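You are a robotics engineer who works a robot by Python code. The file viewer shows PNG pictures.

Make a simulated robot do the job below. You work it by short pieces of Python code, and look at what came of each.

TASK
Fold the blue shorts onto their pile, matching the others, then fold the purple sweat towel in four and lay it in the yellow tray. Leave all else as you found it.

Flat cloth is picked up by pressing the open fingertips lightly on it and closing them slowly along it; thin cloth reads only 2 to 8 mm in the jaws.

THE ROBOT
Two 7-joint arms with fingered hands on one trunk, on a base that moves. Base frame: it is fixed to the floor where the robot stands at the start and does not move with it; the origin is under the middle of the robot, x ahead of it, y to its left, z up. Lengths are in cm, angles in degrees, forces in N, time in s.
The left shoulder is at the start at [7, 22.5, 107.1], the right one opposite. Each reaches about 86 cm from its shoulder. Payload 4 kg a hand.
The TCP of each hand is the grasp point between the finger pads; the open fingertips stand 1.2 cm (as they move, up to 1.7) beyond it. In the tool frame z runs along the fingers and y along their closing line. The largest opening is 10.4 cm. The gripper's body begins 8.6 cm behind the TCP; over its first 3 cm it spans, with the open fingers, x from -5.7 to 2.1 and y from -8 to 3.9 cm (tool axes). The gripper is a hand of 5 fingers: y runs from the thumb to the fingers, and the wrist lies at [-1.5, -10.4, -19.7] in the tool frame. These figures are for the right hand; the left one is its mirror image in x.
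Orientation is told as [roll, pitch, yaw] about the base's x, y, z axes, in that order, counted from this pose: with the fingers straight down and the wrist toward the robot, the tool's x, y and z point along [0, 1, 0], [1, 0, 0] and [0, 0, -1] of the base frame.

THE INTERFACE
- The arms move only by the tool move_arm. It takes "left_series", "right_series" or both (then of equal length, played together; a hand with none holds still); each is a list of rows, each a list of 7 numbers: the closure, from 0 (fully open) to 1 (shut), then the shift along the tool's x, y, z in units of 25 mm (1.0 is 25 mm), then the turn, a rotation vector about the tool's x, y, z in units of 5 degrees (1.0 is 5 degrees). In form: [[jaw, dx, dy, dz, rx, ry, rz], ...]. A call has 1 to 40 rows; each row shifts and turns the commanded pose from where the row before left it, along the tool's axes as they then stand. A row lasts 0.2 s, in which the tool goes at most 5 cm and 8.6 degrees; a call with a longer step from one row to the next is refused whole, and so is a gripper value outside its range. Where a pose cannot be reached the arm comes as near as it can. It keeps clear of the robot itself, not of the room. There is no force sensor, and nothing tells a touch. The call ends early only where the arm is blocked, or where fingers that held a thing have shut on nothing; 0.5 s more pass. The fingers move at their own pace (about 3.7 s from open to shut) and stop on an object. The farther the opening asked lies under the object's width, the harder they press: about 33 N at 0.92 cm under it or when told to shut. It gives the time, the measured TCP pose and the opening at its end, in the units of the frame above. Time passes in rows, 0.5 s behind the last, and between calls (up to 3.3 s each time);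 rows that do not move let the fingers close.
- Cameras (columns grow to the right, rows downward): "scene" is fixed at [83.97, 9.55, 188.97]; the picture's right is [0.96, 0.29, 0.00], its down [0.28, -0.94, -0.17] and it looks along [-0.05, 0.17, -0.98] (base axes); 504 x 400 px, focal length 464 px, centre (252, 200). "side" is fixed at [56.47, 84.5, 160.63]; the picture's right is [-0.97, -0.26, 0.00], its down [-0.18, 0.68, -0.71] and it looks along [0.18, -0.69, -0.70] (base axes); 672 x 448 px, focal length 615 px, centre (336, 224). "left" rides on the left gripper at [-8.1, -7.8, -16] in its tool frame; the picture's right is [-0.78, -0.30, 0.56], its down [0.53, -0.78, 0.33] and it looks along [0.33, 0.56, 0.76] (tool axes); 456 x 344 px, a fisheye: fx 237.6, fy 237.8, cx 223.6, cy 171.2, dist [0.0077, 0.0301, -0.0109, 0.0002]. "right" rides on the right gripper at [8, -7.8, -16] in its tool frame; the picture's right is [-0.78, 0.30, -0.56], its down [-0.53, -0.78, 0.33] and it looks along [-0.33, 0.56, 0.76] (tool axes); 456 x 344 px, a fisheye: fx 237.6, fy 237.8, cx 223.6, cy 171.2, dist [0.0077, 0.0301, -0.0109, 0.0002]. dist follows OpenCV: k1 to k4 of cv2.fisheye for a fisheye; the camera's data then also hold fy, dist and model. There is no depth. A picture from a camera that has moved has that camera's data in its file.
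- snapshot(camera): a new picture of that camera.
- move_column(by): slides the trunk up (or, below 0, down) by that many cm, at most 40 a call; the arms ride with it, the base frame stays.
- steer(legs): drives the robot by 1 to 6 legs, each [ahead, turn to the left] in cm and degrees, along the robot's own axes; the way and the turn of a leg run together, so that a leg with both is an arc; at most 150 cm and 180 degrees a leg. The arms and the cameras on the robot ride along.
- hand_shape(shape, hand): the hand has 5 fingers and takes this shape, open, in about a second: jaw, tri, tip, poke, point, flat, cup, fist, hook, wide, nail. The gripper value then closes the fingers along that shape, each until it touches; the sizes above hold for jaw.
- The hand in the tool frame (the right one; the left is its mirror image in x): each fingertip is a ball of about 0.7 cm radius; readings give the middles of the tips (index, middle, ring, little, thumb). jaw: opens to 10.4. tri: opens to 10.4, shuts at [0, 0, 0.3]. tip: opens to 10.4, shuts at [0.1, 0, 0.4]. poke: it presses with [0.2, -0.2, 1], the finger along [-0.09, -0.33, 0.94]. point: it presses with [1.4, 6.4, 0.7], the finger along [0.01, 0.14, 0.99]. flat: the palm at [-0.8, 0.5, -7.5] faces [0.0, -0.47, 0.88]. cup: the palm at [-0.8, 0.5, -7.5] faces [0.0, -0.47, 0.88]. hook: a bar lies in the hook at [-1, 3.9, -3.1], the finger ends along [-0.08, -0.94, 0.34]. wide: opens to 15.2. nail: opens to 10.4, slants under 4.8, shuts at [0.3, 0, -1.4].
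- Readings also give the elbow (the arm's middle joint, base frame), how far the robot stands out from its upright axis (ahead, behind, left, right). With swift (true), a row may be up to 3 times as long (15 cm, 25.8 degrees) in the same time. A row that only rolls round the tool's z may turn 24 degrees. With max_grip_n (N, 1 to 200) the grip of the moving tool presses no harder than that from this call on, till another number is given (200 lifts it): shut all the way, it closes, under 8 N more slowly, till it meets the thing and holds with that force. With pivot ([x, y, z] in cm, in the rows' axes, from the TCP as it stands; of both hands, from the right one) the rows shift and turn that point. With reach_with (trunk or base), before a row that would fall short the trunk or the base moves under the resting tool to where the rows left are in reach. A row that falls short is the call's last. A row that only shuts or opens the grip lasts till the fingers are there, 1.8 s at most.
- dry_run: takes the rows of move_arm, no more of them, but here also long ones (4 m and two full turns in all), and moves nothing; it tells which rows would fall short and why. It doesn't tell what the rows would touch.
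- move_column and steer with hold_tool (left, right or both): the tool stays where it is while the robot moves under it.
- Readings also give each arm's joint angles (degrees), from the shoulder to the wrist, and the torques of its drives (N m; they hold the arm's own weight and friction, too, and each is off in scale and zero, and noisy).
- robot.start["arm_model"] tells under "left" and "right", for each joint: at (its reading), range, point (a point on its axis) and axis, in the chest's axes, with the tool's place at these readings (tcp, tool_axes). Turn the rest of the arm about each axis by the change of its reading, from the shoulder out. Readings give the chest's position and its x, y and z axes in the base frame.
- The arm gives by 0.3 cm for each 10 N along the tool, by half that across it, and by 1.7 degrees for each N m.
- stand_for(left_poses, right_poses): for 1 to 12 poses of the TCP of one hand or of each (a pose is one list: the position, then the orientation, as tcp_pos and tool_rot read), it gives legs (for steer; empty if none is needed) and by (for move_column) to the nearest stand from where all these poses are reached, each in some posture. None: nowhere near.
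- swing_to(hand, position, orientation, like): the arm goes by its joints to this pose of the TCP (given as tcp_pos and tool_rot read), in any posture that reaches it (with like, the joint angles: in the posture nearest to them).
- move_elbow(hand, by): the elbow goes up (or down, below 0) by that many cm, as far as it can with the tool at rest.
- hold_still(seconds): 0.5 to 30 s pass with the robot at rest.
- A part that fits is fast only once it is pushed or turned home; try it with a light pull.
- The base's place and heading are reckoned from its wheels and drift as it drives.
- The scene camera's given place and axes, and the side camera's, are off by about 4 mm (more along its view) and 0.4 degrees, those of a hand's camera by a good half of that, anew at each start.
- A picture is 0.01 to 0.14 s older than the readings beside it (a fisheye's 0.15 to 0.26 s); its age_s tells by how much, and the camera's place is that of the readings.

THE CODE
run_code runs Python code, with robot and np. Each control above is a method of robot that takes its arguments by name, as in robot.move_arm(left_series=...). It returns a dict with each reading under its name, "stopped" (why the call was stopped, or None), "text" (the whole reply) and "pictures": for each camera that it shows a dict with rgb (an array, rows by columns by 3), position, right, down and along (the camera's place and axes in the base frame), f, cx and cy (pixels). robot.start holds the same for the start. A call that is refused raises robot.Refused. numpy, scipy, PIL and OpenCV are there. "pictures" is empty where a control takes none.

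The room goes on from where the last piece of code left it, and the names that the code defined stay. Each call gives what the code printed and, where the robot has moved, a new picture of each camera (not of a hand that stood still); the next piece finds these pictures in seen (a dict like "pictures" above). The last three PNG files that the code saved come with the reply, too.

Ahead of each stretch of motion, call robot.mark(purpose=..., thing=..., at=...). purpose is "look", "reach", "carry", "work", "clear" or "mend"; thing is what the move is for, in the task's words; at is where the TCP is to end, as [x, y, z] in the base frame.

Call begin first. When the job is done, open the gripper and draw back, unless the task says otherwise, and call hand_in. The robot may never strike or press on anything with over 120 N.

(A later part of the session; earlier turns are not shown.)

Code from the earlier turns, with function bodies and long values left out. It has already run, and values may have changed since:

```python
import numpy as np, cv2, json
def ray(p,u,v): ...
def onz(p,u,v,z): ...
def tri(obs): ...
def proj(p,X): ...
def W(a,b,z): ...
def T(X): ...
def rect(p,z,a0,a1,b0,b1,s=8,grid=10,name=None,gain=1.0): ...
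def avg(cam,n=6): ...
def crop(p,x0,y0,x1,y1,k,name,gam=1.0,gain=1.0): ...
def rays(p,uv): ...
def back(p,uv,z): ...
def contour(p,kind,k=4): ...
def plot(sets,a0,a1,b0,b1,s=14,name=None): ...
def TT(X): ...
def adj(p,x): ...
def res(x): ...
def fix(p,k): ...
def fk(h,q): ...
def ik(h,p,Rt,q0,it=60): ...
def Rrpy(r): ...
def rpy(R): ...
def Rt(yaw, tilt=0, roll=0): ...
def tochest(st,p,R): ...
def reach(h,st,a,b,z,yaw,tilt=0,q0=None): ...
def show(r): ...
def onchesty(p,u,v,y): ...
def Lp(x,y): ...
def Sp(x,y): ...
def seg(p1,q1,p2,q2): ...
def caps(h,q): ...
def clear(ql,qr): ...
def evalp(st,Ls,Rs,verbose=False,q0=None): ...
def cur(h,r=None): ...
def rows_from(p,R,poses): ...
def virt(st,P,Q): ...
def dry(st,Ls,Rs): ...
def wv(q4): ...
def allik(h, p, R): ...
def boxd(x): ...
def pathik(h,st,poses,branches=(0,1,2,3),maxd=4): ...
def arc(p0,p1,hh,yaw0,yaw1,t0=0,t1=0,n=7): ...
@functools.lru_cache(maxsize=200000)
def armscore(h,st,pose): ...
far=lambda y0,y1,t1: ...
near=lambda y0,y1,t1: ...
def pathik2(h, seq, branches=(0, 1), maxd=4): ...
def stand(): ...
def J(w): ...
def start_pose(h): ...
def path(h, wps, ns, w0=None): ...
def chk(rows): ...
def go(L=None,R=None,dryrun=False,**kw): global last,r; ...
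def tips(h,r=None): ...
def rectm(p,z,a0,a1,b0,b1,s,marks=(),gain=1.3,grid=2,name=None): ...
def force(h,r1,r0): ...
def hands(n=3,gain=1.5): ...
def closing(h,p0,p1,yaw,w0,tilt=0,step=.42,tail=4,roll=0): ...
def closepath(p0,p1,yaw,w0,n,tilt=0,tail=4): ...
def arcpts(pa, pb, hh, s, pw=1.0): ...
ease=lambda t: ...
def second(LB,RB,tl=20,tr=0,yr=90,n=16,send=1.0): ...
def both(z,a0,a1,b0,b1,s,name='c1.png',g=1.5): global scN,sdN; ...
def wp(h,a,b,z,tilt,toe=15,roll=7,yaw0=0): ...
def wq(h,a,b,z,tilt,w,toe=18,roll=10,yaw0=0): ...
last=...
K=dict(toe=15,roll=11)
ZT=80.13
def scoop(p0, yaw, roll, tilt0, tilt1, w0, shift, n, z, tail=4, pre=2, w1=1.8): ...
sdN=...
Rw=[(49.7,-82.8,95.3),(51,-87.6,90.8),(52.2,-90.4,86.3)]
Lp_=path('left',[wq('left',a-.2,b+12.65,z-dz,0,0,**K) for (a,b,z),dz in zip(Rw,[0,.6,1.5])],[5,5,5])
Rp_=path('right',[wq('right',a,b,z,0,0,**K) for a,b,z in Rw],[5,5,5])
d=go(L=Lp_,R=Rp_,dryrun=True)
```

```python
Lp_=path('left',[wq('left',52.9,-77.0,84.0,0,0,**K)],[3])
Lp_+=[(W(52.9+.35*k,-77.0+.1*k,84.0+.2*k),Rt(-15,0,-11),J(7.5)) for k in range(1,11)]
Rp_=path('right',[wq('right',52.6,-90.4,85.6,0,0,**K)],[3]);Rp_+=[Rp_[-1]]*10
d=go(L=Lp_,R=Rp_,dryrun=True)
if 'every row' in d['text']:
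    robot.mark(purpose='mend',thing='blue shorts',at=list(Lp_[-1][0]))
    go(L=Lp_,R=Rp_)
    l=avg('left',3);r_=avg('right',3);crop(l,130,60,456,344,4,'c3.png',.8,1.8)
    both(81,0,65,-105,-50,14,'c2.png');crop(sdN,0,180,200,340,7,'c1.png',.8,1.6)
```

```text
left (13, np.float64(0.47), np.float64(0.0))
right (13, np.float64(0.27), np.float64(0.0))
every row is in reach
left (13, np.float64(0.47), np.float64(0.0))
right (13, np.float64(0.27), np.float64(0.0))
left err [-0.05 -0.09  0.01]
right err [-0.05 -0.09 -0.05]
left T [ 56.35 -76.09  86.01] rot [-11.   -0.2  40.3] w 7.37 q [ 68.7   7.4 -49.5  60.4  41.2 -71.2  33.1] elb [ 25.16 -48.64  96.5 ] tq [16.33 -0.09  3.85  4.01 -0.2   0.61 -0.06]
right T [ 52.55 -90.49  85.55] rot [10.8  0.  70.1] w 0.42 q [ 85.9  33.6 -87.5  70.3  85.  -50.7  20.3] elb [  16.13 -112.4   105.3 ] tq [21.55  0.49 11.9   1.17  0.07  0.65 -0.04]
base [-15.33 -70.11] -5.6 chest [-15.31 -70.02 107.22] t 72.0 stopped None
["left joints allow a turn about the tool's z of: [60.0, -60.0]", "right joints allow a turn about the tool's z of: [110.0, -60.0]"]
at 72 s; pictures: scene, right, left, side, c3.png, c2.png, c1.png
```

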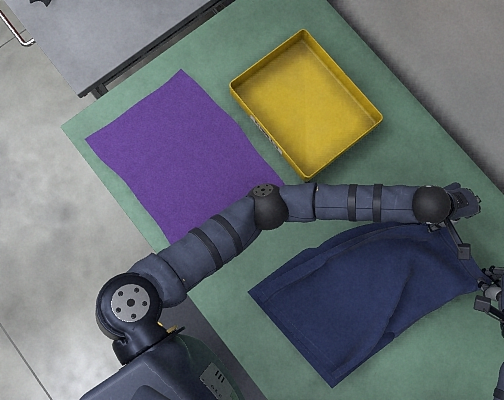

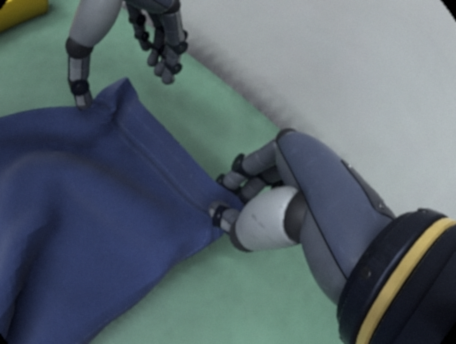

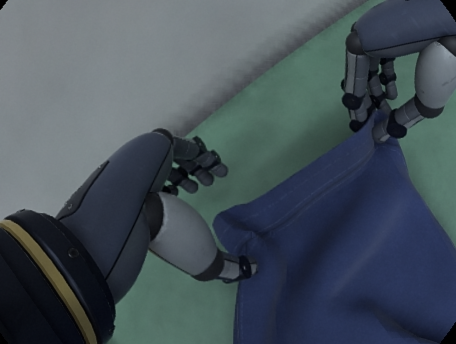

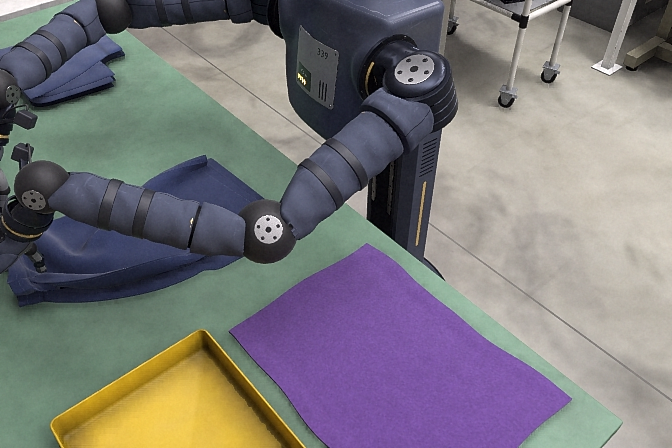

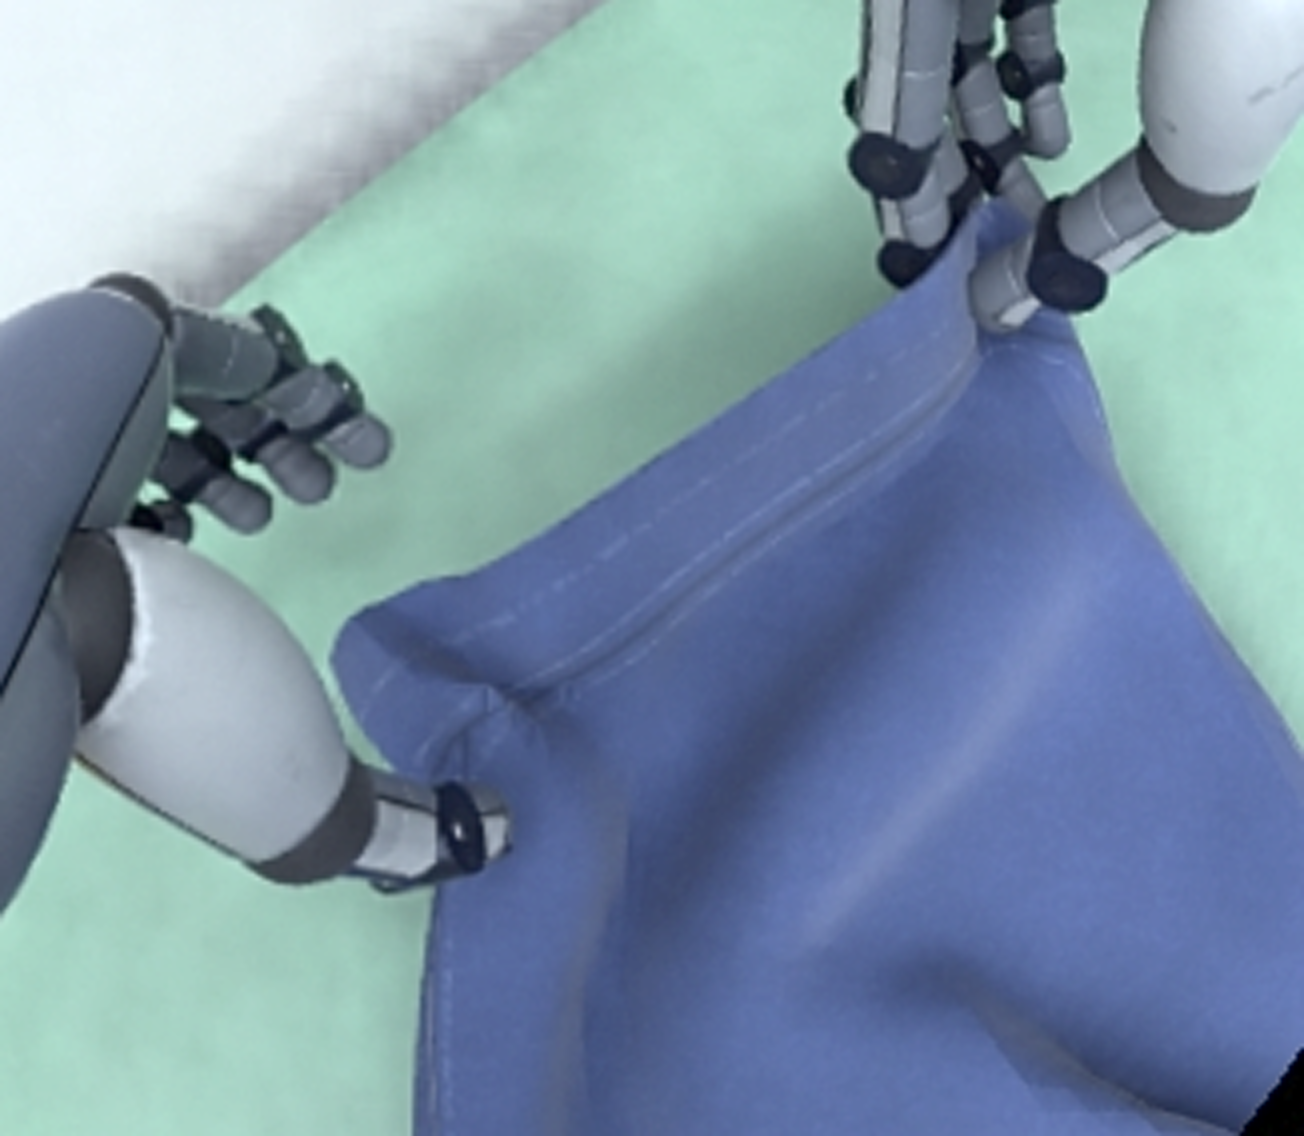

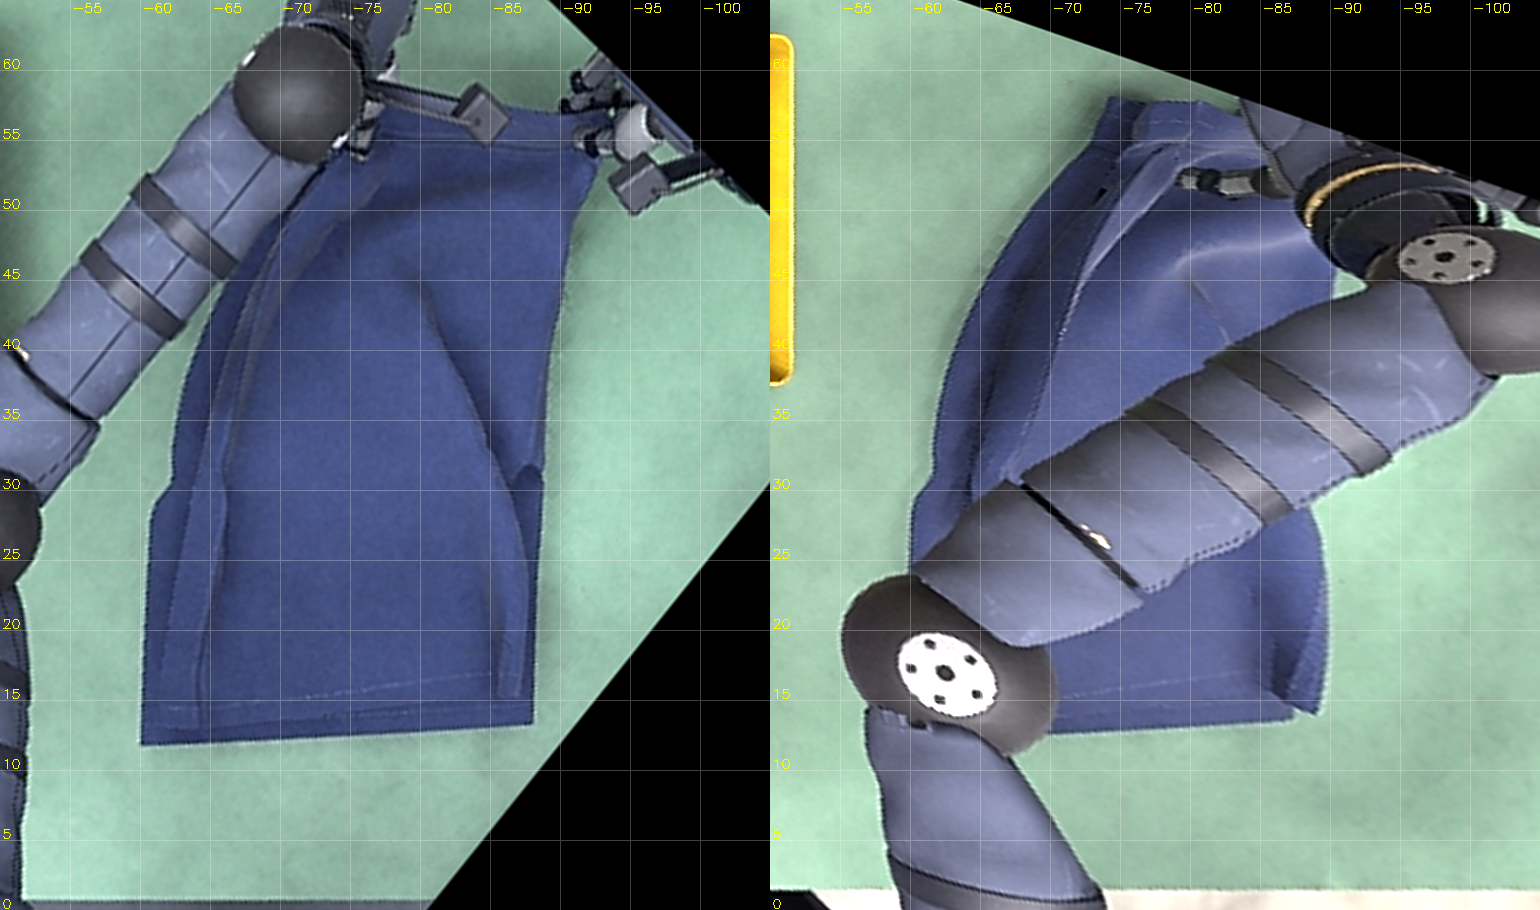

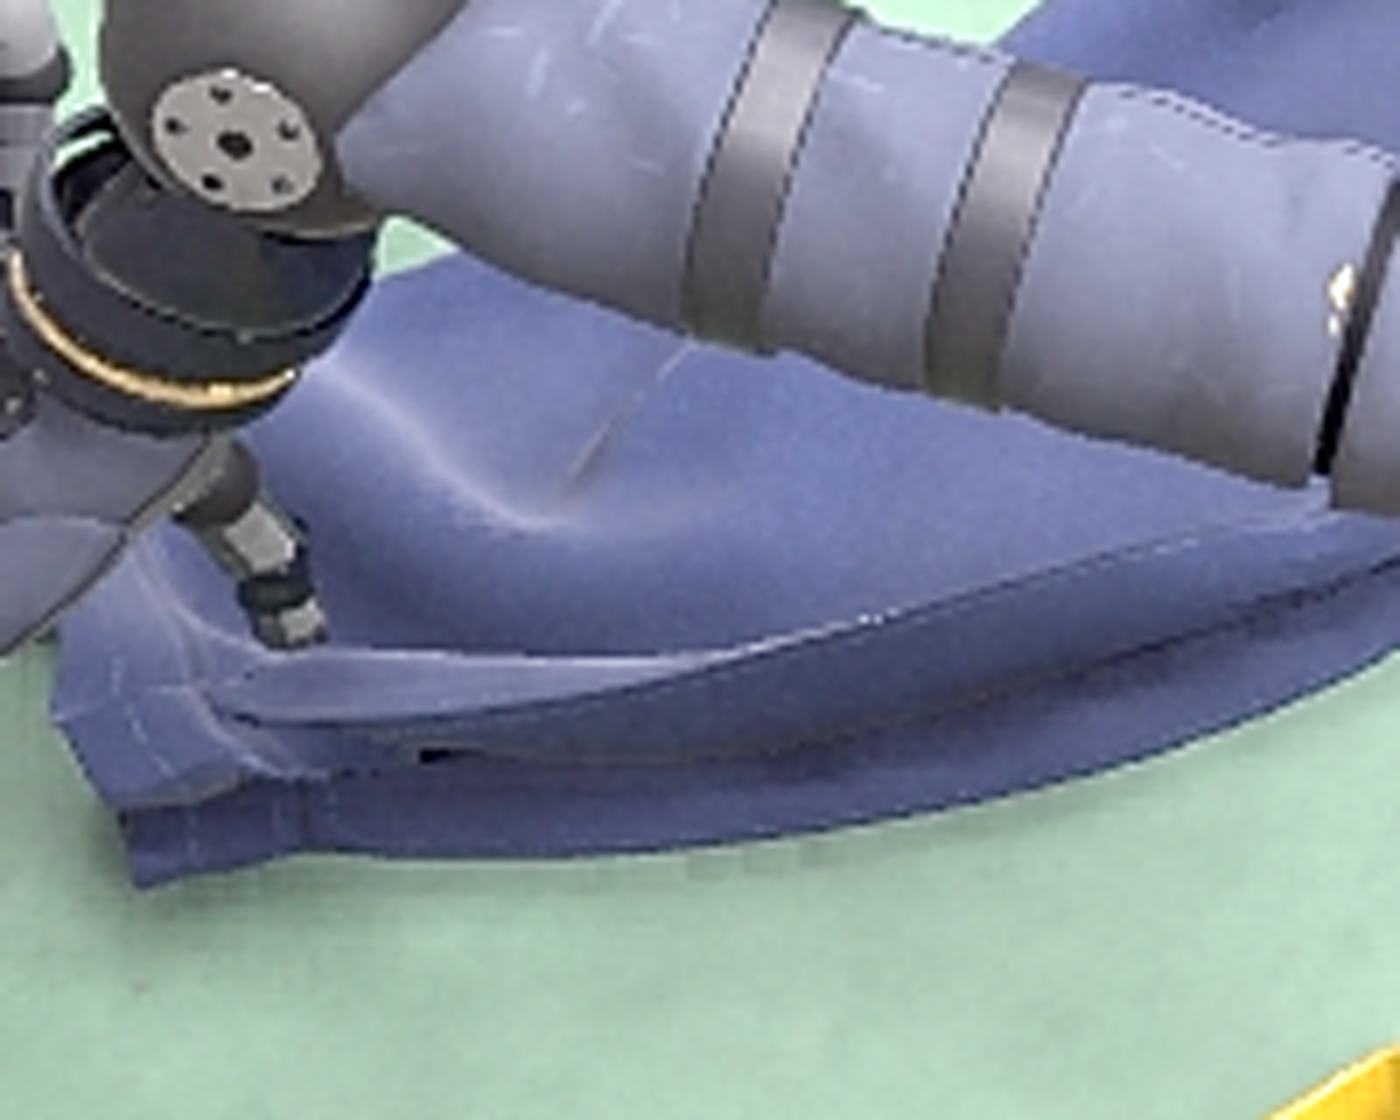

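```python
Lp_=path('left',[(55.8,-77.2,84,-15,-9,7.4,-8),(55.3,-77.6,81.95,-15,-10,7.2,-7)],[4,4],7.5)
Rp_=path('right',[wq('right',52.4,-89.6,88.3,0,0,**K)],[6]);Rp_+=[Rp_[-1]]*2
d=go(L=Lp_,R=Rp_,dryrun=True)
print(TT(np.array(d['left fingertips at the last pose, as now bent (base frame)']))-[0,0,.7])
if 'every row' in d['text']:
    robot.mark(purpose='mend',thing='blue shorts',at=list(Lp_[-1][0]))
    go(L=Lp_,R=Rp_);print(tips('left')-[0,0,.7])
    l=avg('left',3);r_=avg('right',3);crop(l,130,60,456,344,4,'c3.png',.8,1.8);crop(r_,20,0,280,220,5,'c2.png',.8,1.6)
    sdN=fix(avg('side',3),'side');crop(sdN,0,200,140,340,8,'c1.png',.8,1.6)
```

```text
left (8, np.float64(0.65), np.float64(2.37))
right (8, np.float64(0.47), np.float64(0.0))
every row is in reach
[[ 59.15 -79.33  80.2 ]
 [ 59.73 -77.71  80.  ]
 [ 60.17 -76.06  80.2 ]
 [ 60.59 -74.56  81.3 ]
 [ 50.83 -76.47  81.8 ]]
left (8, np.float64(0.65), np.float64(2.37))
right (8, np.float64(0.47), np.float64(0.0))
left err [-0.04 -0.07  0.12]
right err [-0.1  -0.05  0.03]
left T [ 55.26 -77.67  82.07] rot [-6.9  9.7 40.4] w 7.08 q [ 71.8  -0.6 -51.6  45.1  42.4 -74.3  28.9] elb [ 25.25 -53.33  98.1 ] tq [15.41 -1.17  2.56  3.44 -0.17  0.36 -0.09]
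right T [ 52.3  -89.65  88.33] rot [10.8 -0.1 70.1] w 0.42 q [ 88.2  33.4 -86.5  71.6  85.  -53.6  22.1] elb [  16.3  -112.28  106.5 ] tq [21.41  0.82 11.27  1.07  0.04  0.67 -0.01]
base [-15.33 -70.11] -5.6 chest [-15.33 -70.01 107.23] t 73.9 stopped None
["left joints allow a turn about the tool's z of: [40.0, -40.0]", "right joints allow a turn about the tool's z of: [100.0, -60.0]"]
[[ 59.16 -79.36  80.28]
 [ 59.51 -77.67  80.13]
 [ 60.09 -76.08  80.28]
 [ 60.42 -74.52  81.37]
 [ 51.05 -76.58  81.8 ]]
at 74 s; pictures: scene, right, left, side, c3.png, c2.png, c1.png
```

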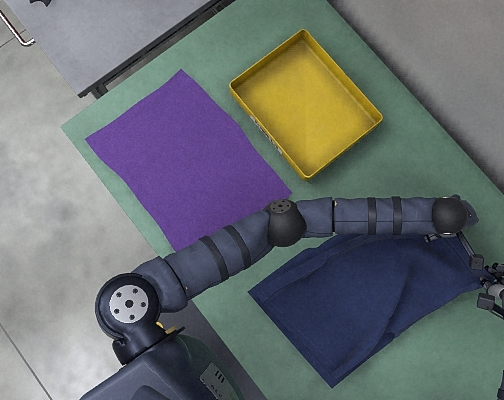

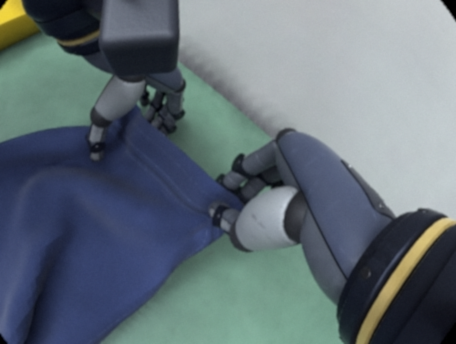

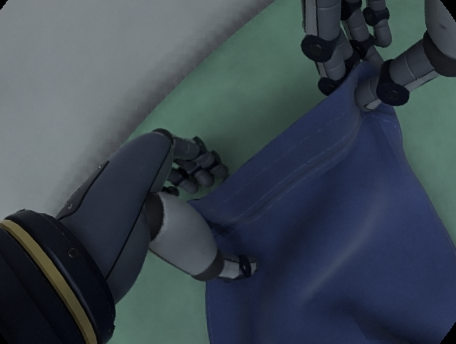

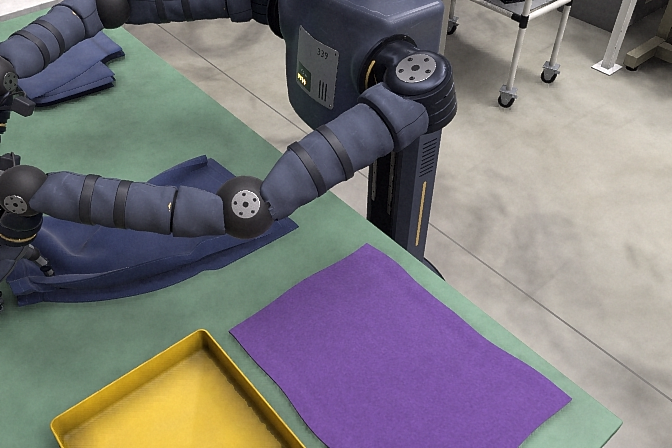

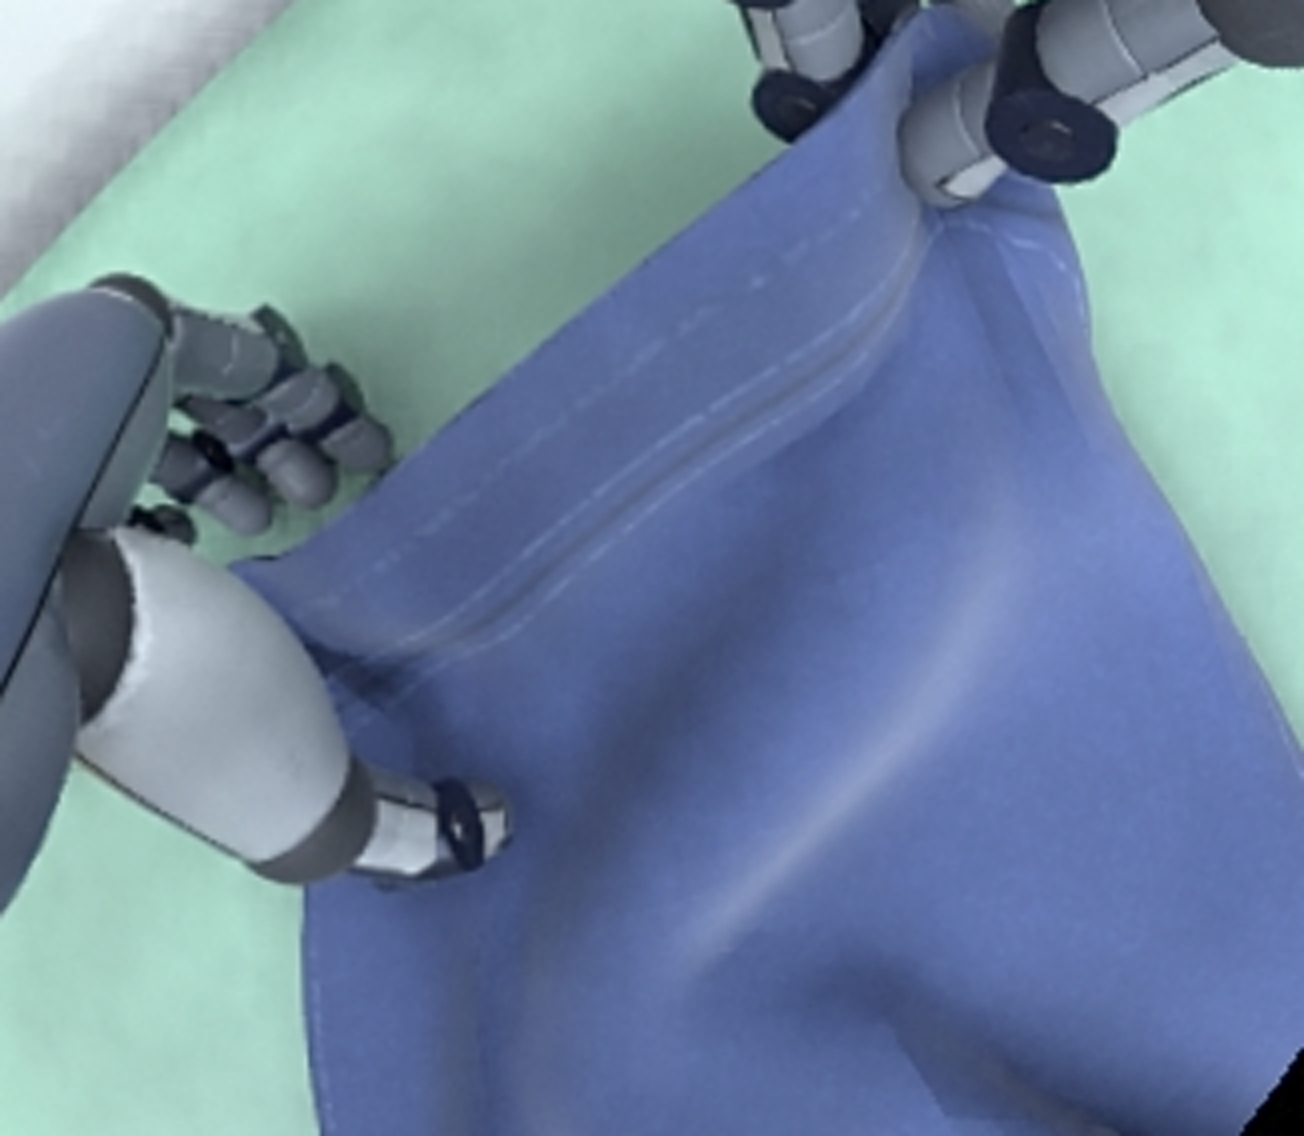

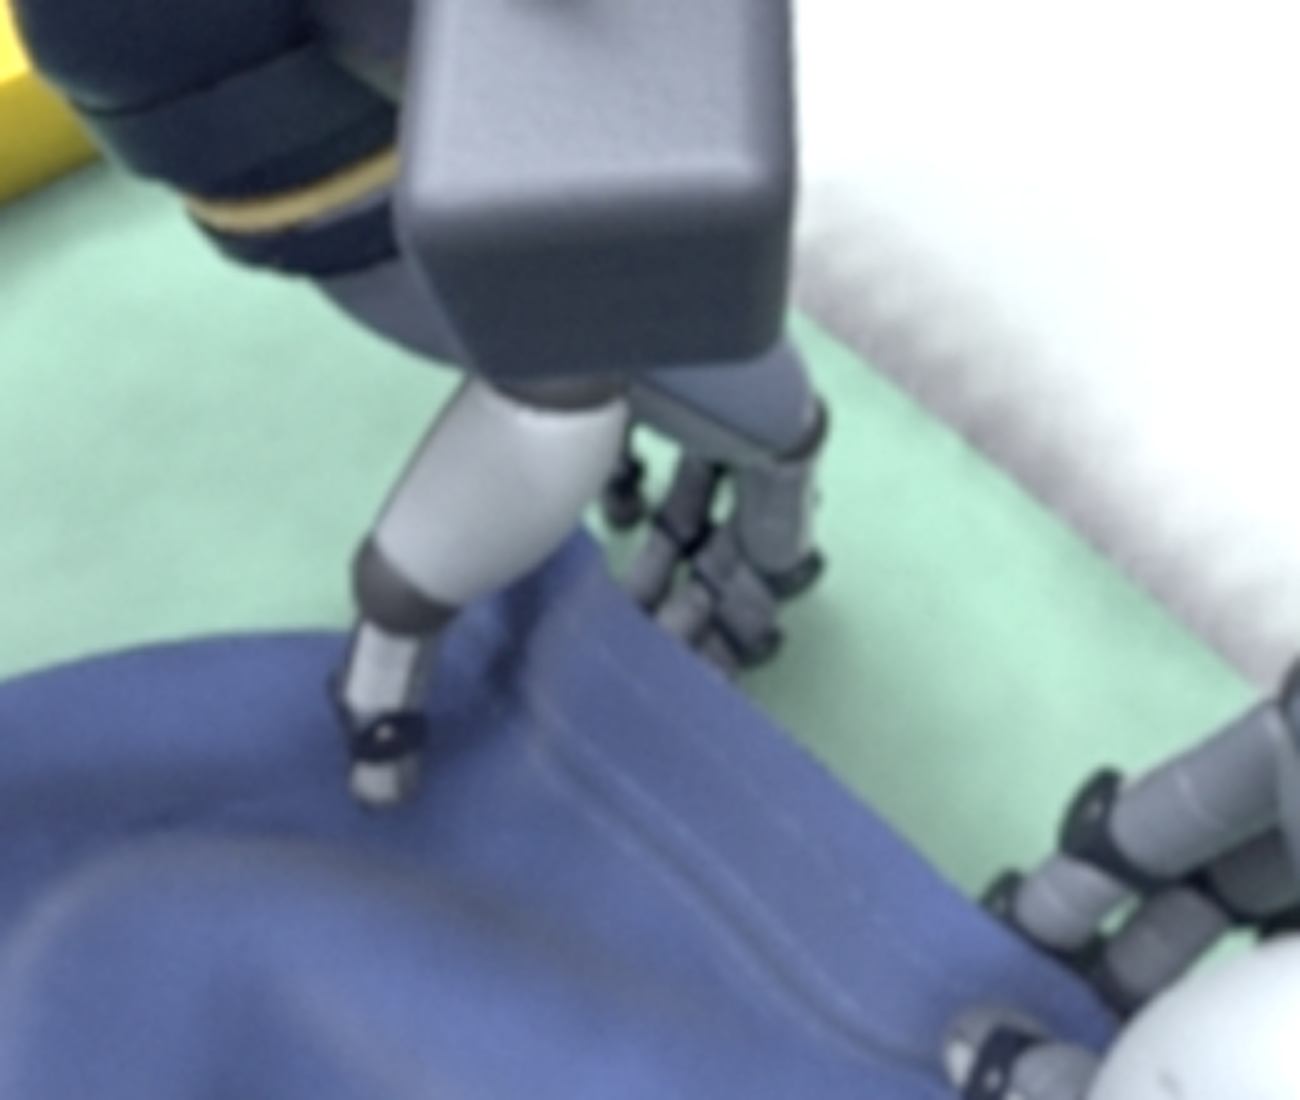

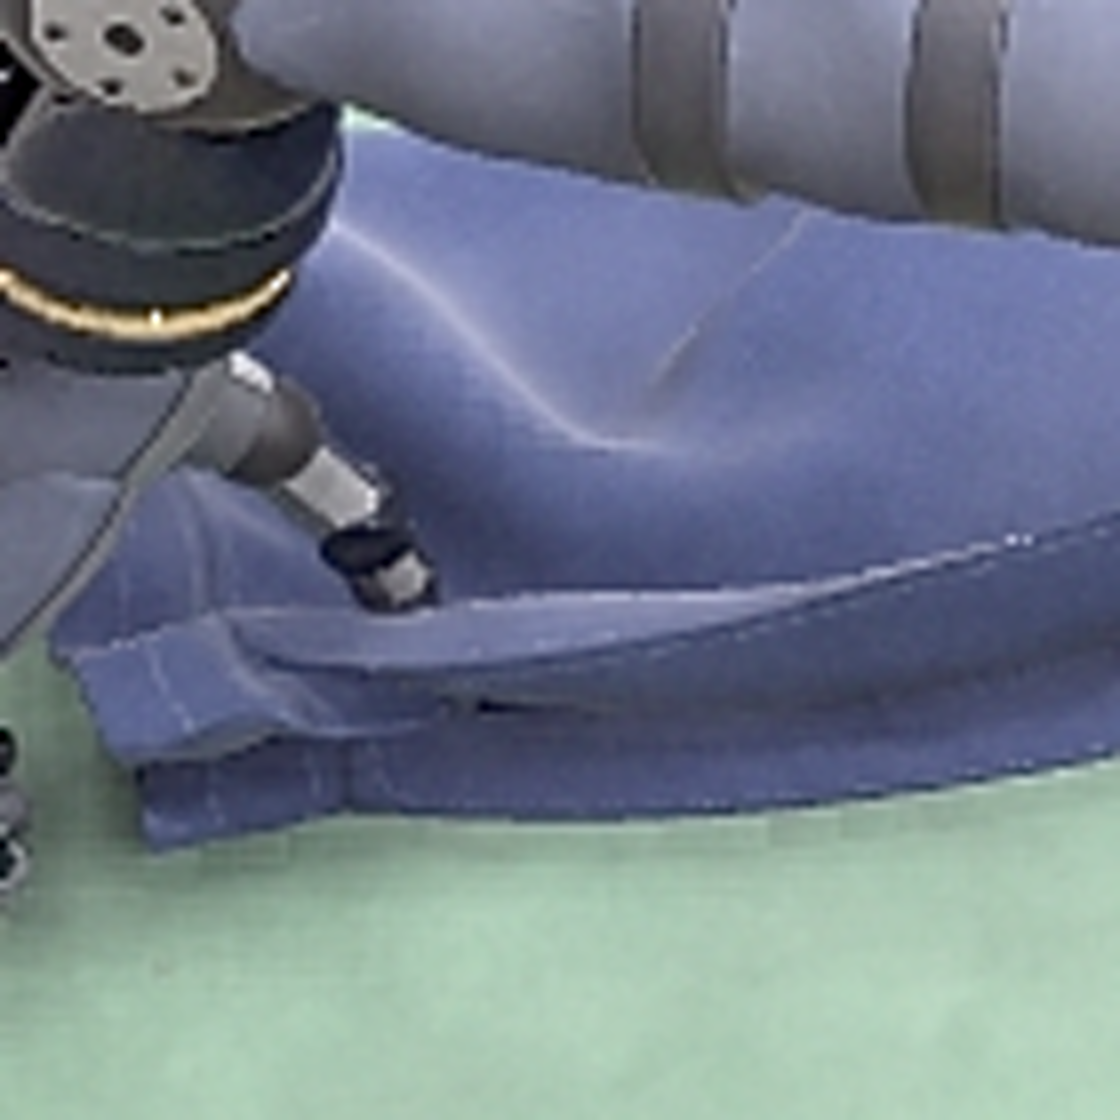

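```python
def scoop2(h,p0,yaw,tilt0,tilt1,roll,w0,shift,n,press=.3,tail=4,pre=1,w1=1.8,zt=None):
    # keeps the lowest fingertip on the table while the fingers close
    zt=ZT if zt is None else zt
    p0=np.array(p0,float);dy=np.array([np.cos(np.radians(yaw)),np.sin(np.radians(yaw))]);out=[];sx=1 if h=='right' else -1
    ws=[w0]*pre+list(np.linspace(w0,w1,n+1)[1:])+[max(.8,w1-.5*(k+1)) for k in range(tail)]
    for i,w in enumerate(ws):
        s=(w0-w)/(w0-.8);R=Rt(yaw,tilt0+(tilt1-tilt0)*s,roll);y=w/2+.72
        tp=np.array([[.62*sx,y,.41],[-1.1*sx,y,.42],[-2.75*sx,y+.1,.02],[0,-y,.32]])@R.T
        z=zt+.7-tp[:,2].min()-press
        out.append((W(*(p0+dy*shift*s),z),R,1.0 if i>=len(ws)-tail else J(w)))
    return out
Lp_=scoop2('left',(55.2,-77.6),-15,-10,-8,-4,7.1,-2.8,12,press=.3)
print([round(p[0][2],2) for p in Lp_])
robot.mark(purpose='mend',thing='blue shorts',at=list(Lp_[-1][0]))
go(L=Lp_);print(tips('left')-[0,0,.7],last['left_fingertips'])
l=avg('left',3);r_=avg('right',3);crop(l,130,60,456,344,4,'c3.png',.8,1.8);crop(r_,20,0,280,220,5,'c2.png',.8,1.6)
sdN=fix(avg('side',3),'side');crop(sdN,0,200,140,340,8,'c1.png',.8,1.6)
```

```text
[np.float64(81.76), np.float64(81.71), np.float64(81.66), np.float64(81.62), np.float64(81.57), np.float64(81.53), np.float64(81.49), np.float64(81.45), np.float64(81.41), np.float64(81.37), np.float64(81.33), np.float64(81.29), np.float64(81.25), np.float64(81.22), np.float64(81.18), np.float64(81.18), np.float64(81.18)]
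left (17, np.float64(0.23), np.float64(3.0))
left err [-0.12 -0.15  0.27]
left T [ 52.38 -77.02  81.45] rot [-4.1  8.  40.1] w 0.68 q [ 67.    4.2 -53.6  60.   38.7 -78.7  34.8] elb [ 24.67 -50.56  95.4 ] tq [13.54 -0.09  2.65  2.49 -0.64 -0.1  -0.12]
right T [ 52.26 -89.66  88.38] rot [10.8 -0.1 70.1] w 0.42 q [ 88.2  33.3 -86.5  71.5  85.  -53.7  22. ] elb [  16.3  -112.28  106.5 ] tq [22.1   0.14 11.75  0.67 -0.02  0.73  0.03]
base [-15.34 -70.11] -5.6 chest [-15.39 -70.02 107.23] t 77.8 stopped None
["left joints allow a turn about the tool's z of: [60.0, -60.0]"]
[[ 53.28 -77.93  80.32]
 [ 53.77 -76.11  80.19]
 [ 53.87 -74.58  80.38]
 [ 54.63 -73.09  81.49]
 [ 52.84 -77.    81.  ]] [[-0.62, 1.16, 0.32], [1.27, 1.18, 0.31], [2.76, 0.85, 0.06], [4.31, 1.04, -1.2], [0.12, 0.4, -0.32]]
at 78 s; pictures: scene, left, side, c3.png, c2.png, c1.png
```

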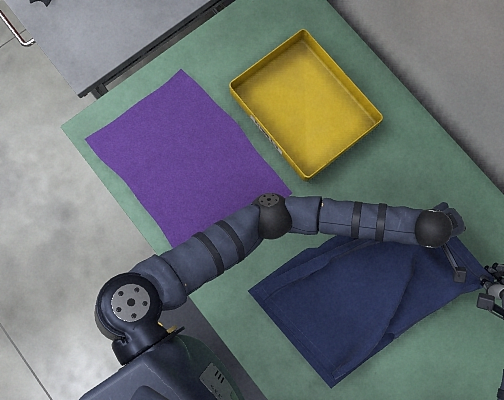

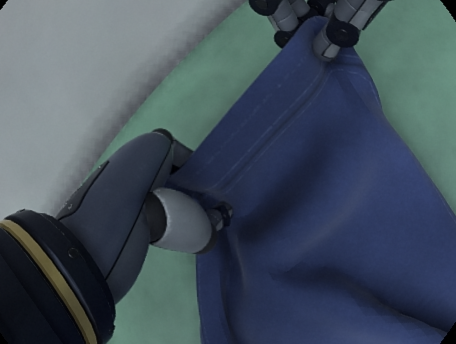

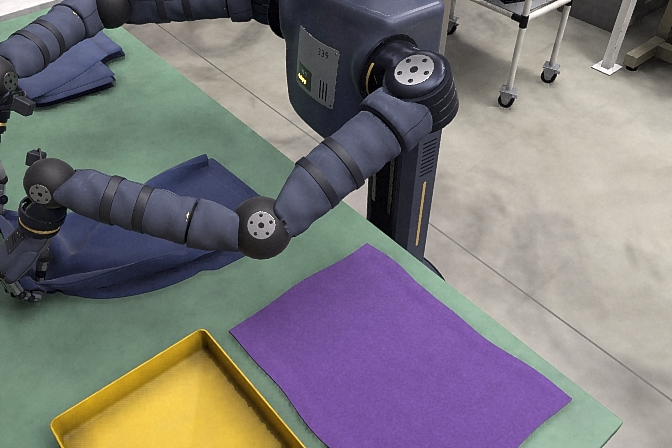

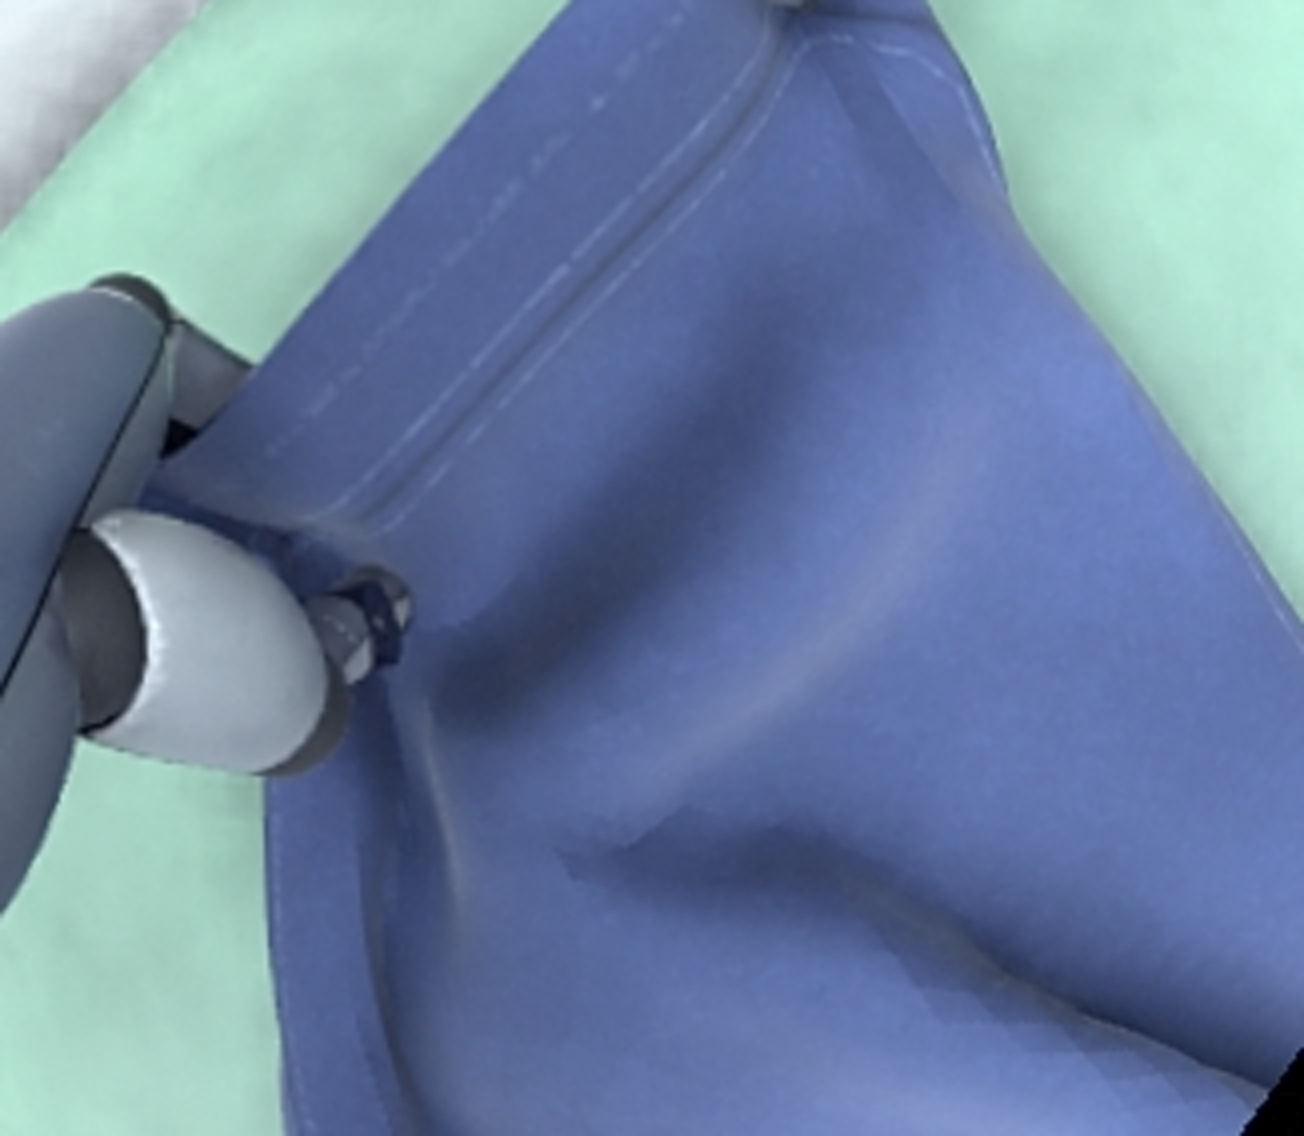

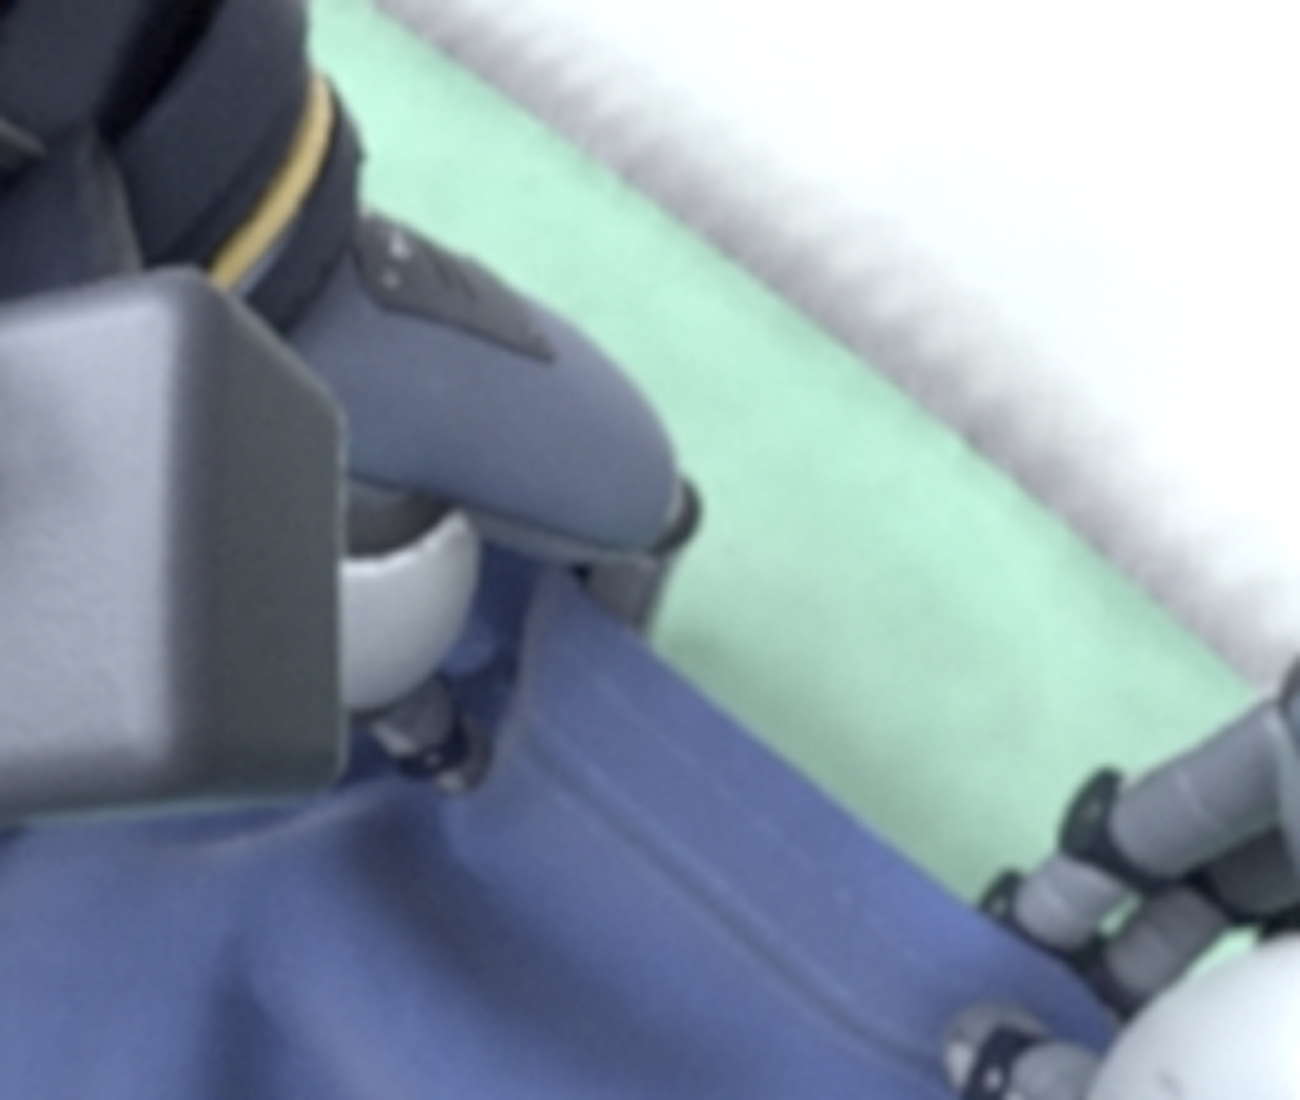

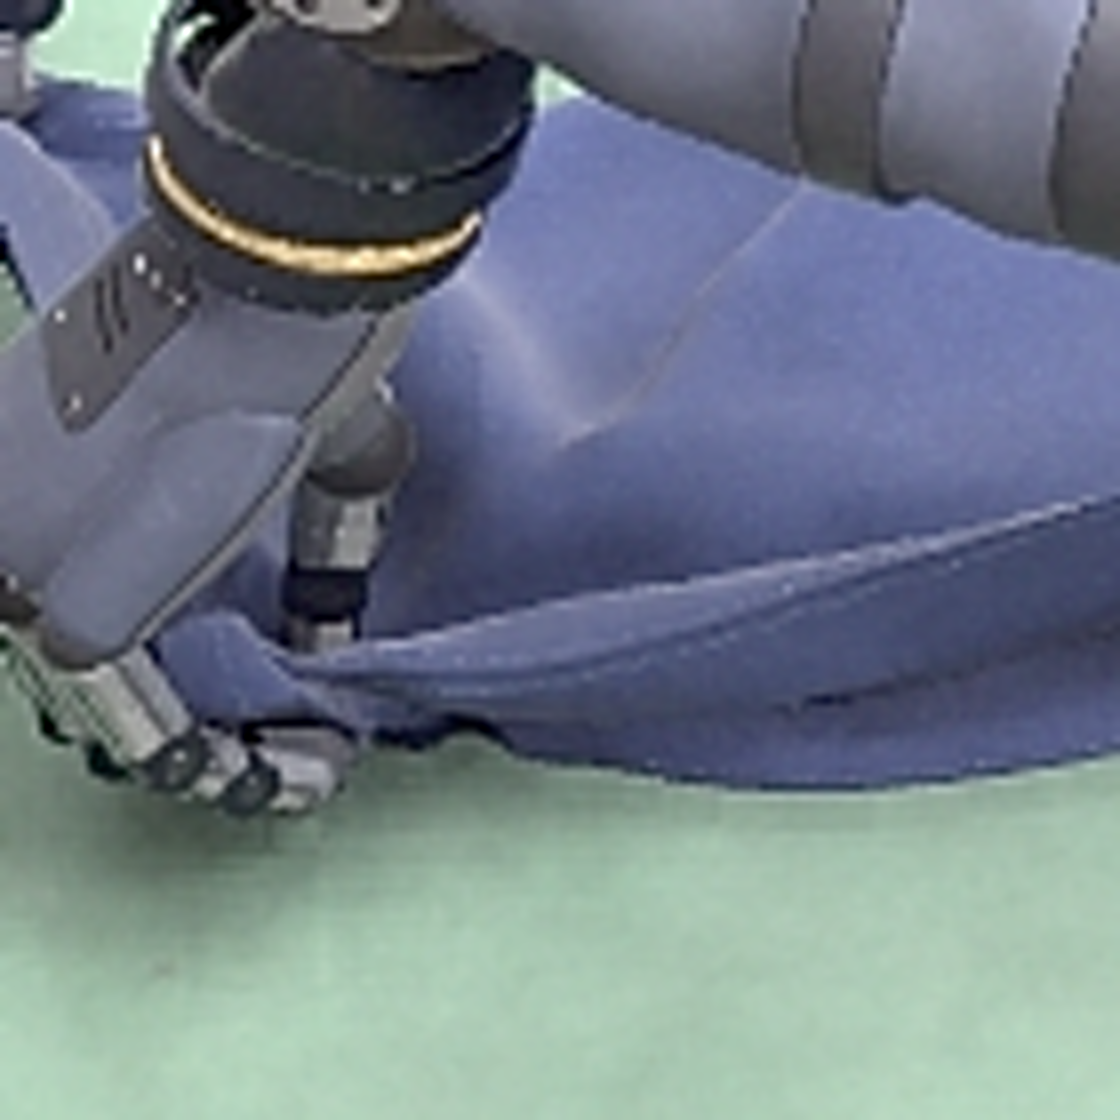

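```python
Lp_=path('left',[(50.3,-76.3,90.0,-15,0,0,-9)],[7])
Rp_=path('right',[wq('right',50.5,-89.8,92.0,0,0,**K)],[7])
robot.mark(purpose='mend',thing='blue shorts',at=list(Lp_[-1][0]))
go(L=Lp_,R=Rp_)
l=avg('left',3);r_=avg('right',3);crop(l,130,60,456,344,4,'c3.png',.8,1.8);crop(r_,0,0,300,300,4,'c2.png',.8,1.6)
sdN=fix(avg('side',4),'side');crop(sdN,0,180,180,340,7,'c1.png',.7,1.7)
```

```text
left (7, np.float64(1.3), np.float64(1.35))
right (7, np.float64(0.59), np.float64(0.0))
left err [-0.08 -0.09  0.  ]
right err [-0.06 -0.04  0.02]
left T [ 50.22 -76.39  90.  ] rot [-8.8 -0.1 40.1] w 0.48 q [ 67.8  11.2 -50.2  79.1  39.6 -83.8  42.2] elb [ 24.9  -46.51  96.1 ] tq [15.21 -0.84  4.39  3.26 -0.34  0.54 -0.05]
right T [ 50.44 -89.84  92.02] rot [10.8 -0.1 70.1] w 0.42 q [ 91.3  36.3 -85.1  77.1  85.1 -57.6  25. ] elb [  15.32 -113.69  108.  ] tq [21.55 -0.9  11.04  0.71  0.13  0.68 -0.2 ]
base [-15.34 -70.11] -5.6 chest [-15.31 -70.01 107.23] t 80.0 stopped None
["left joints allow a turn about the tool's z of: [90.0, -90.0]", "right joints allow a turn about the tool's z of: [110.0, -70.0]"]
at 80 s; pictures: scene, right, left, side, c3.png, c2.png, c1.png
```

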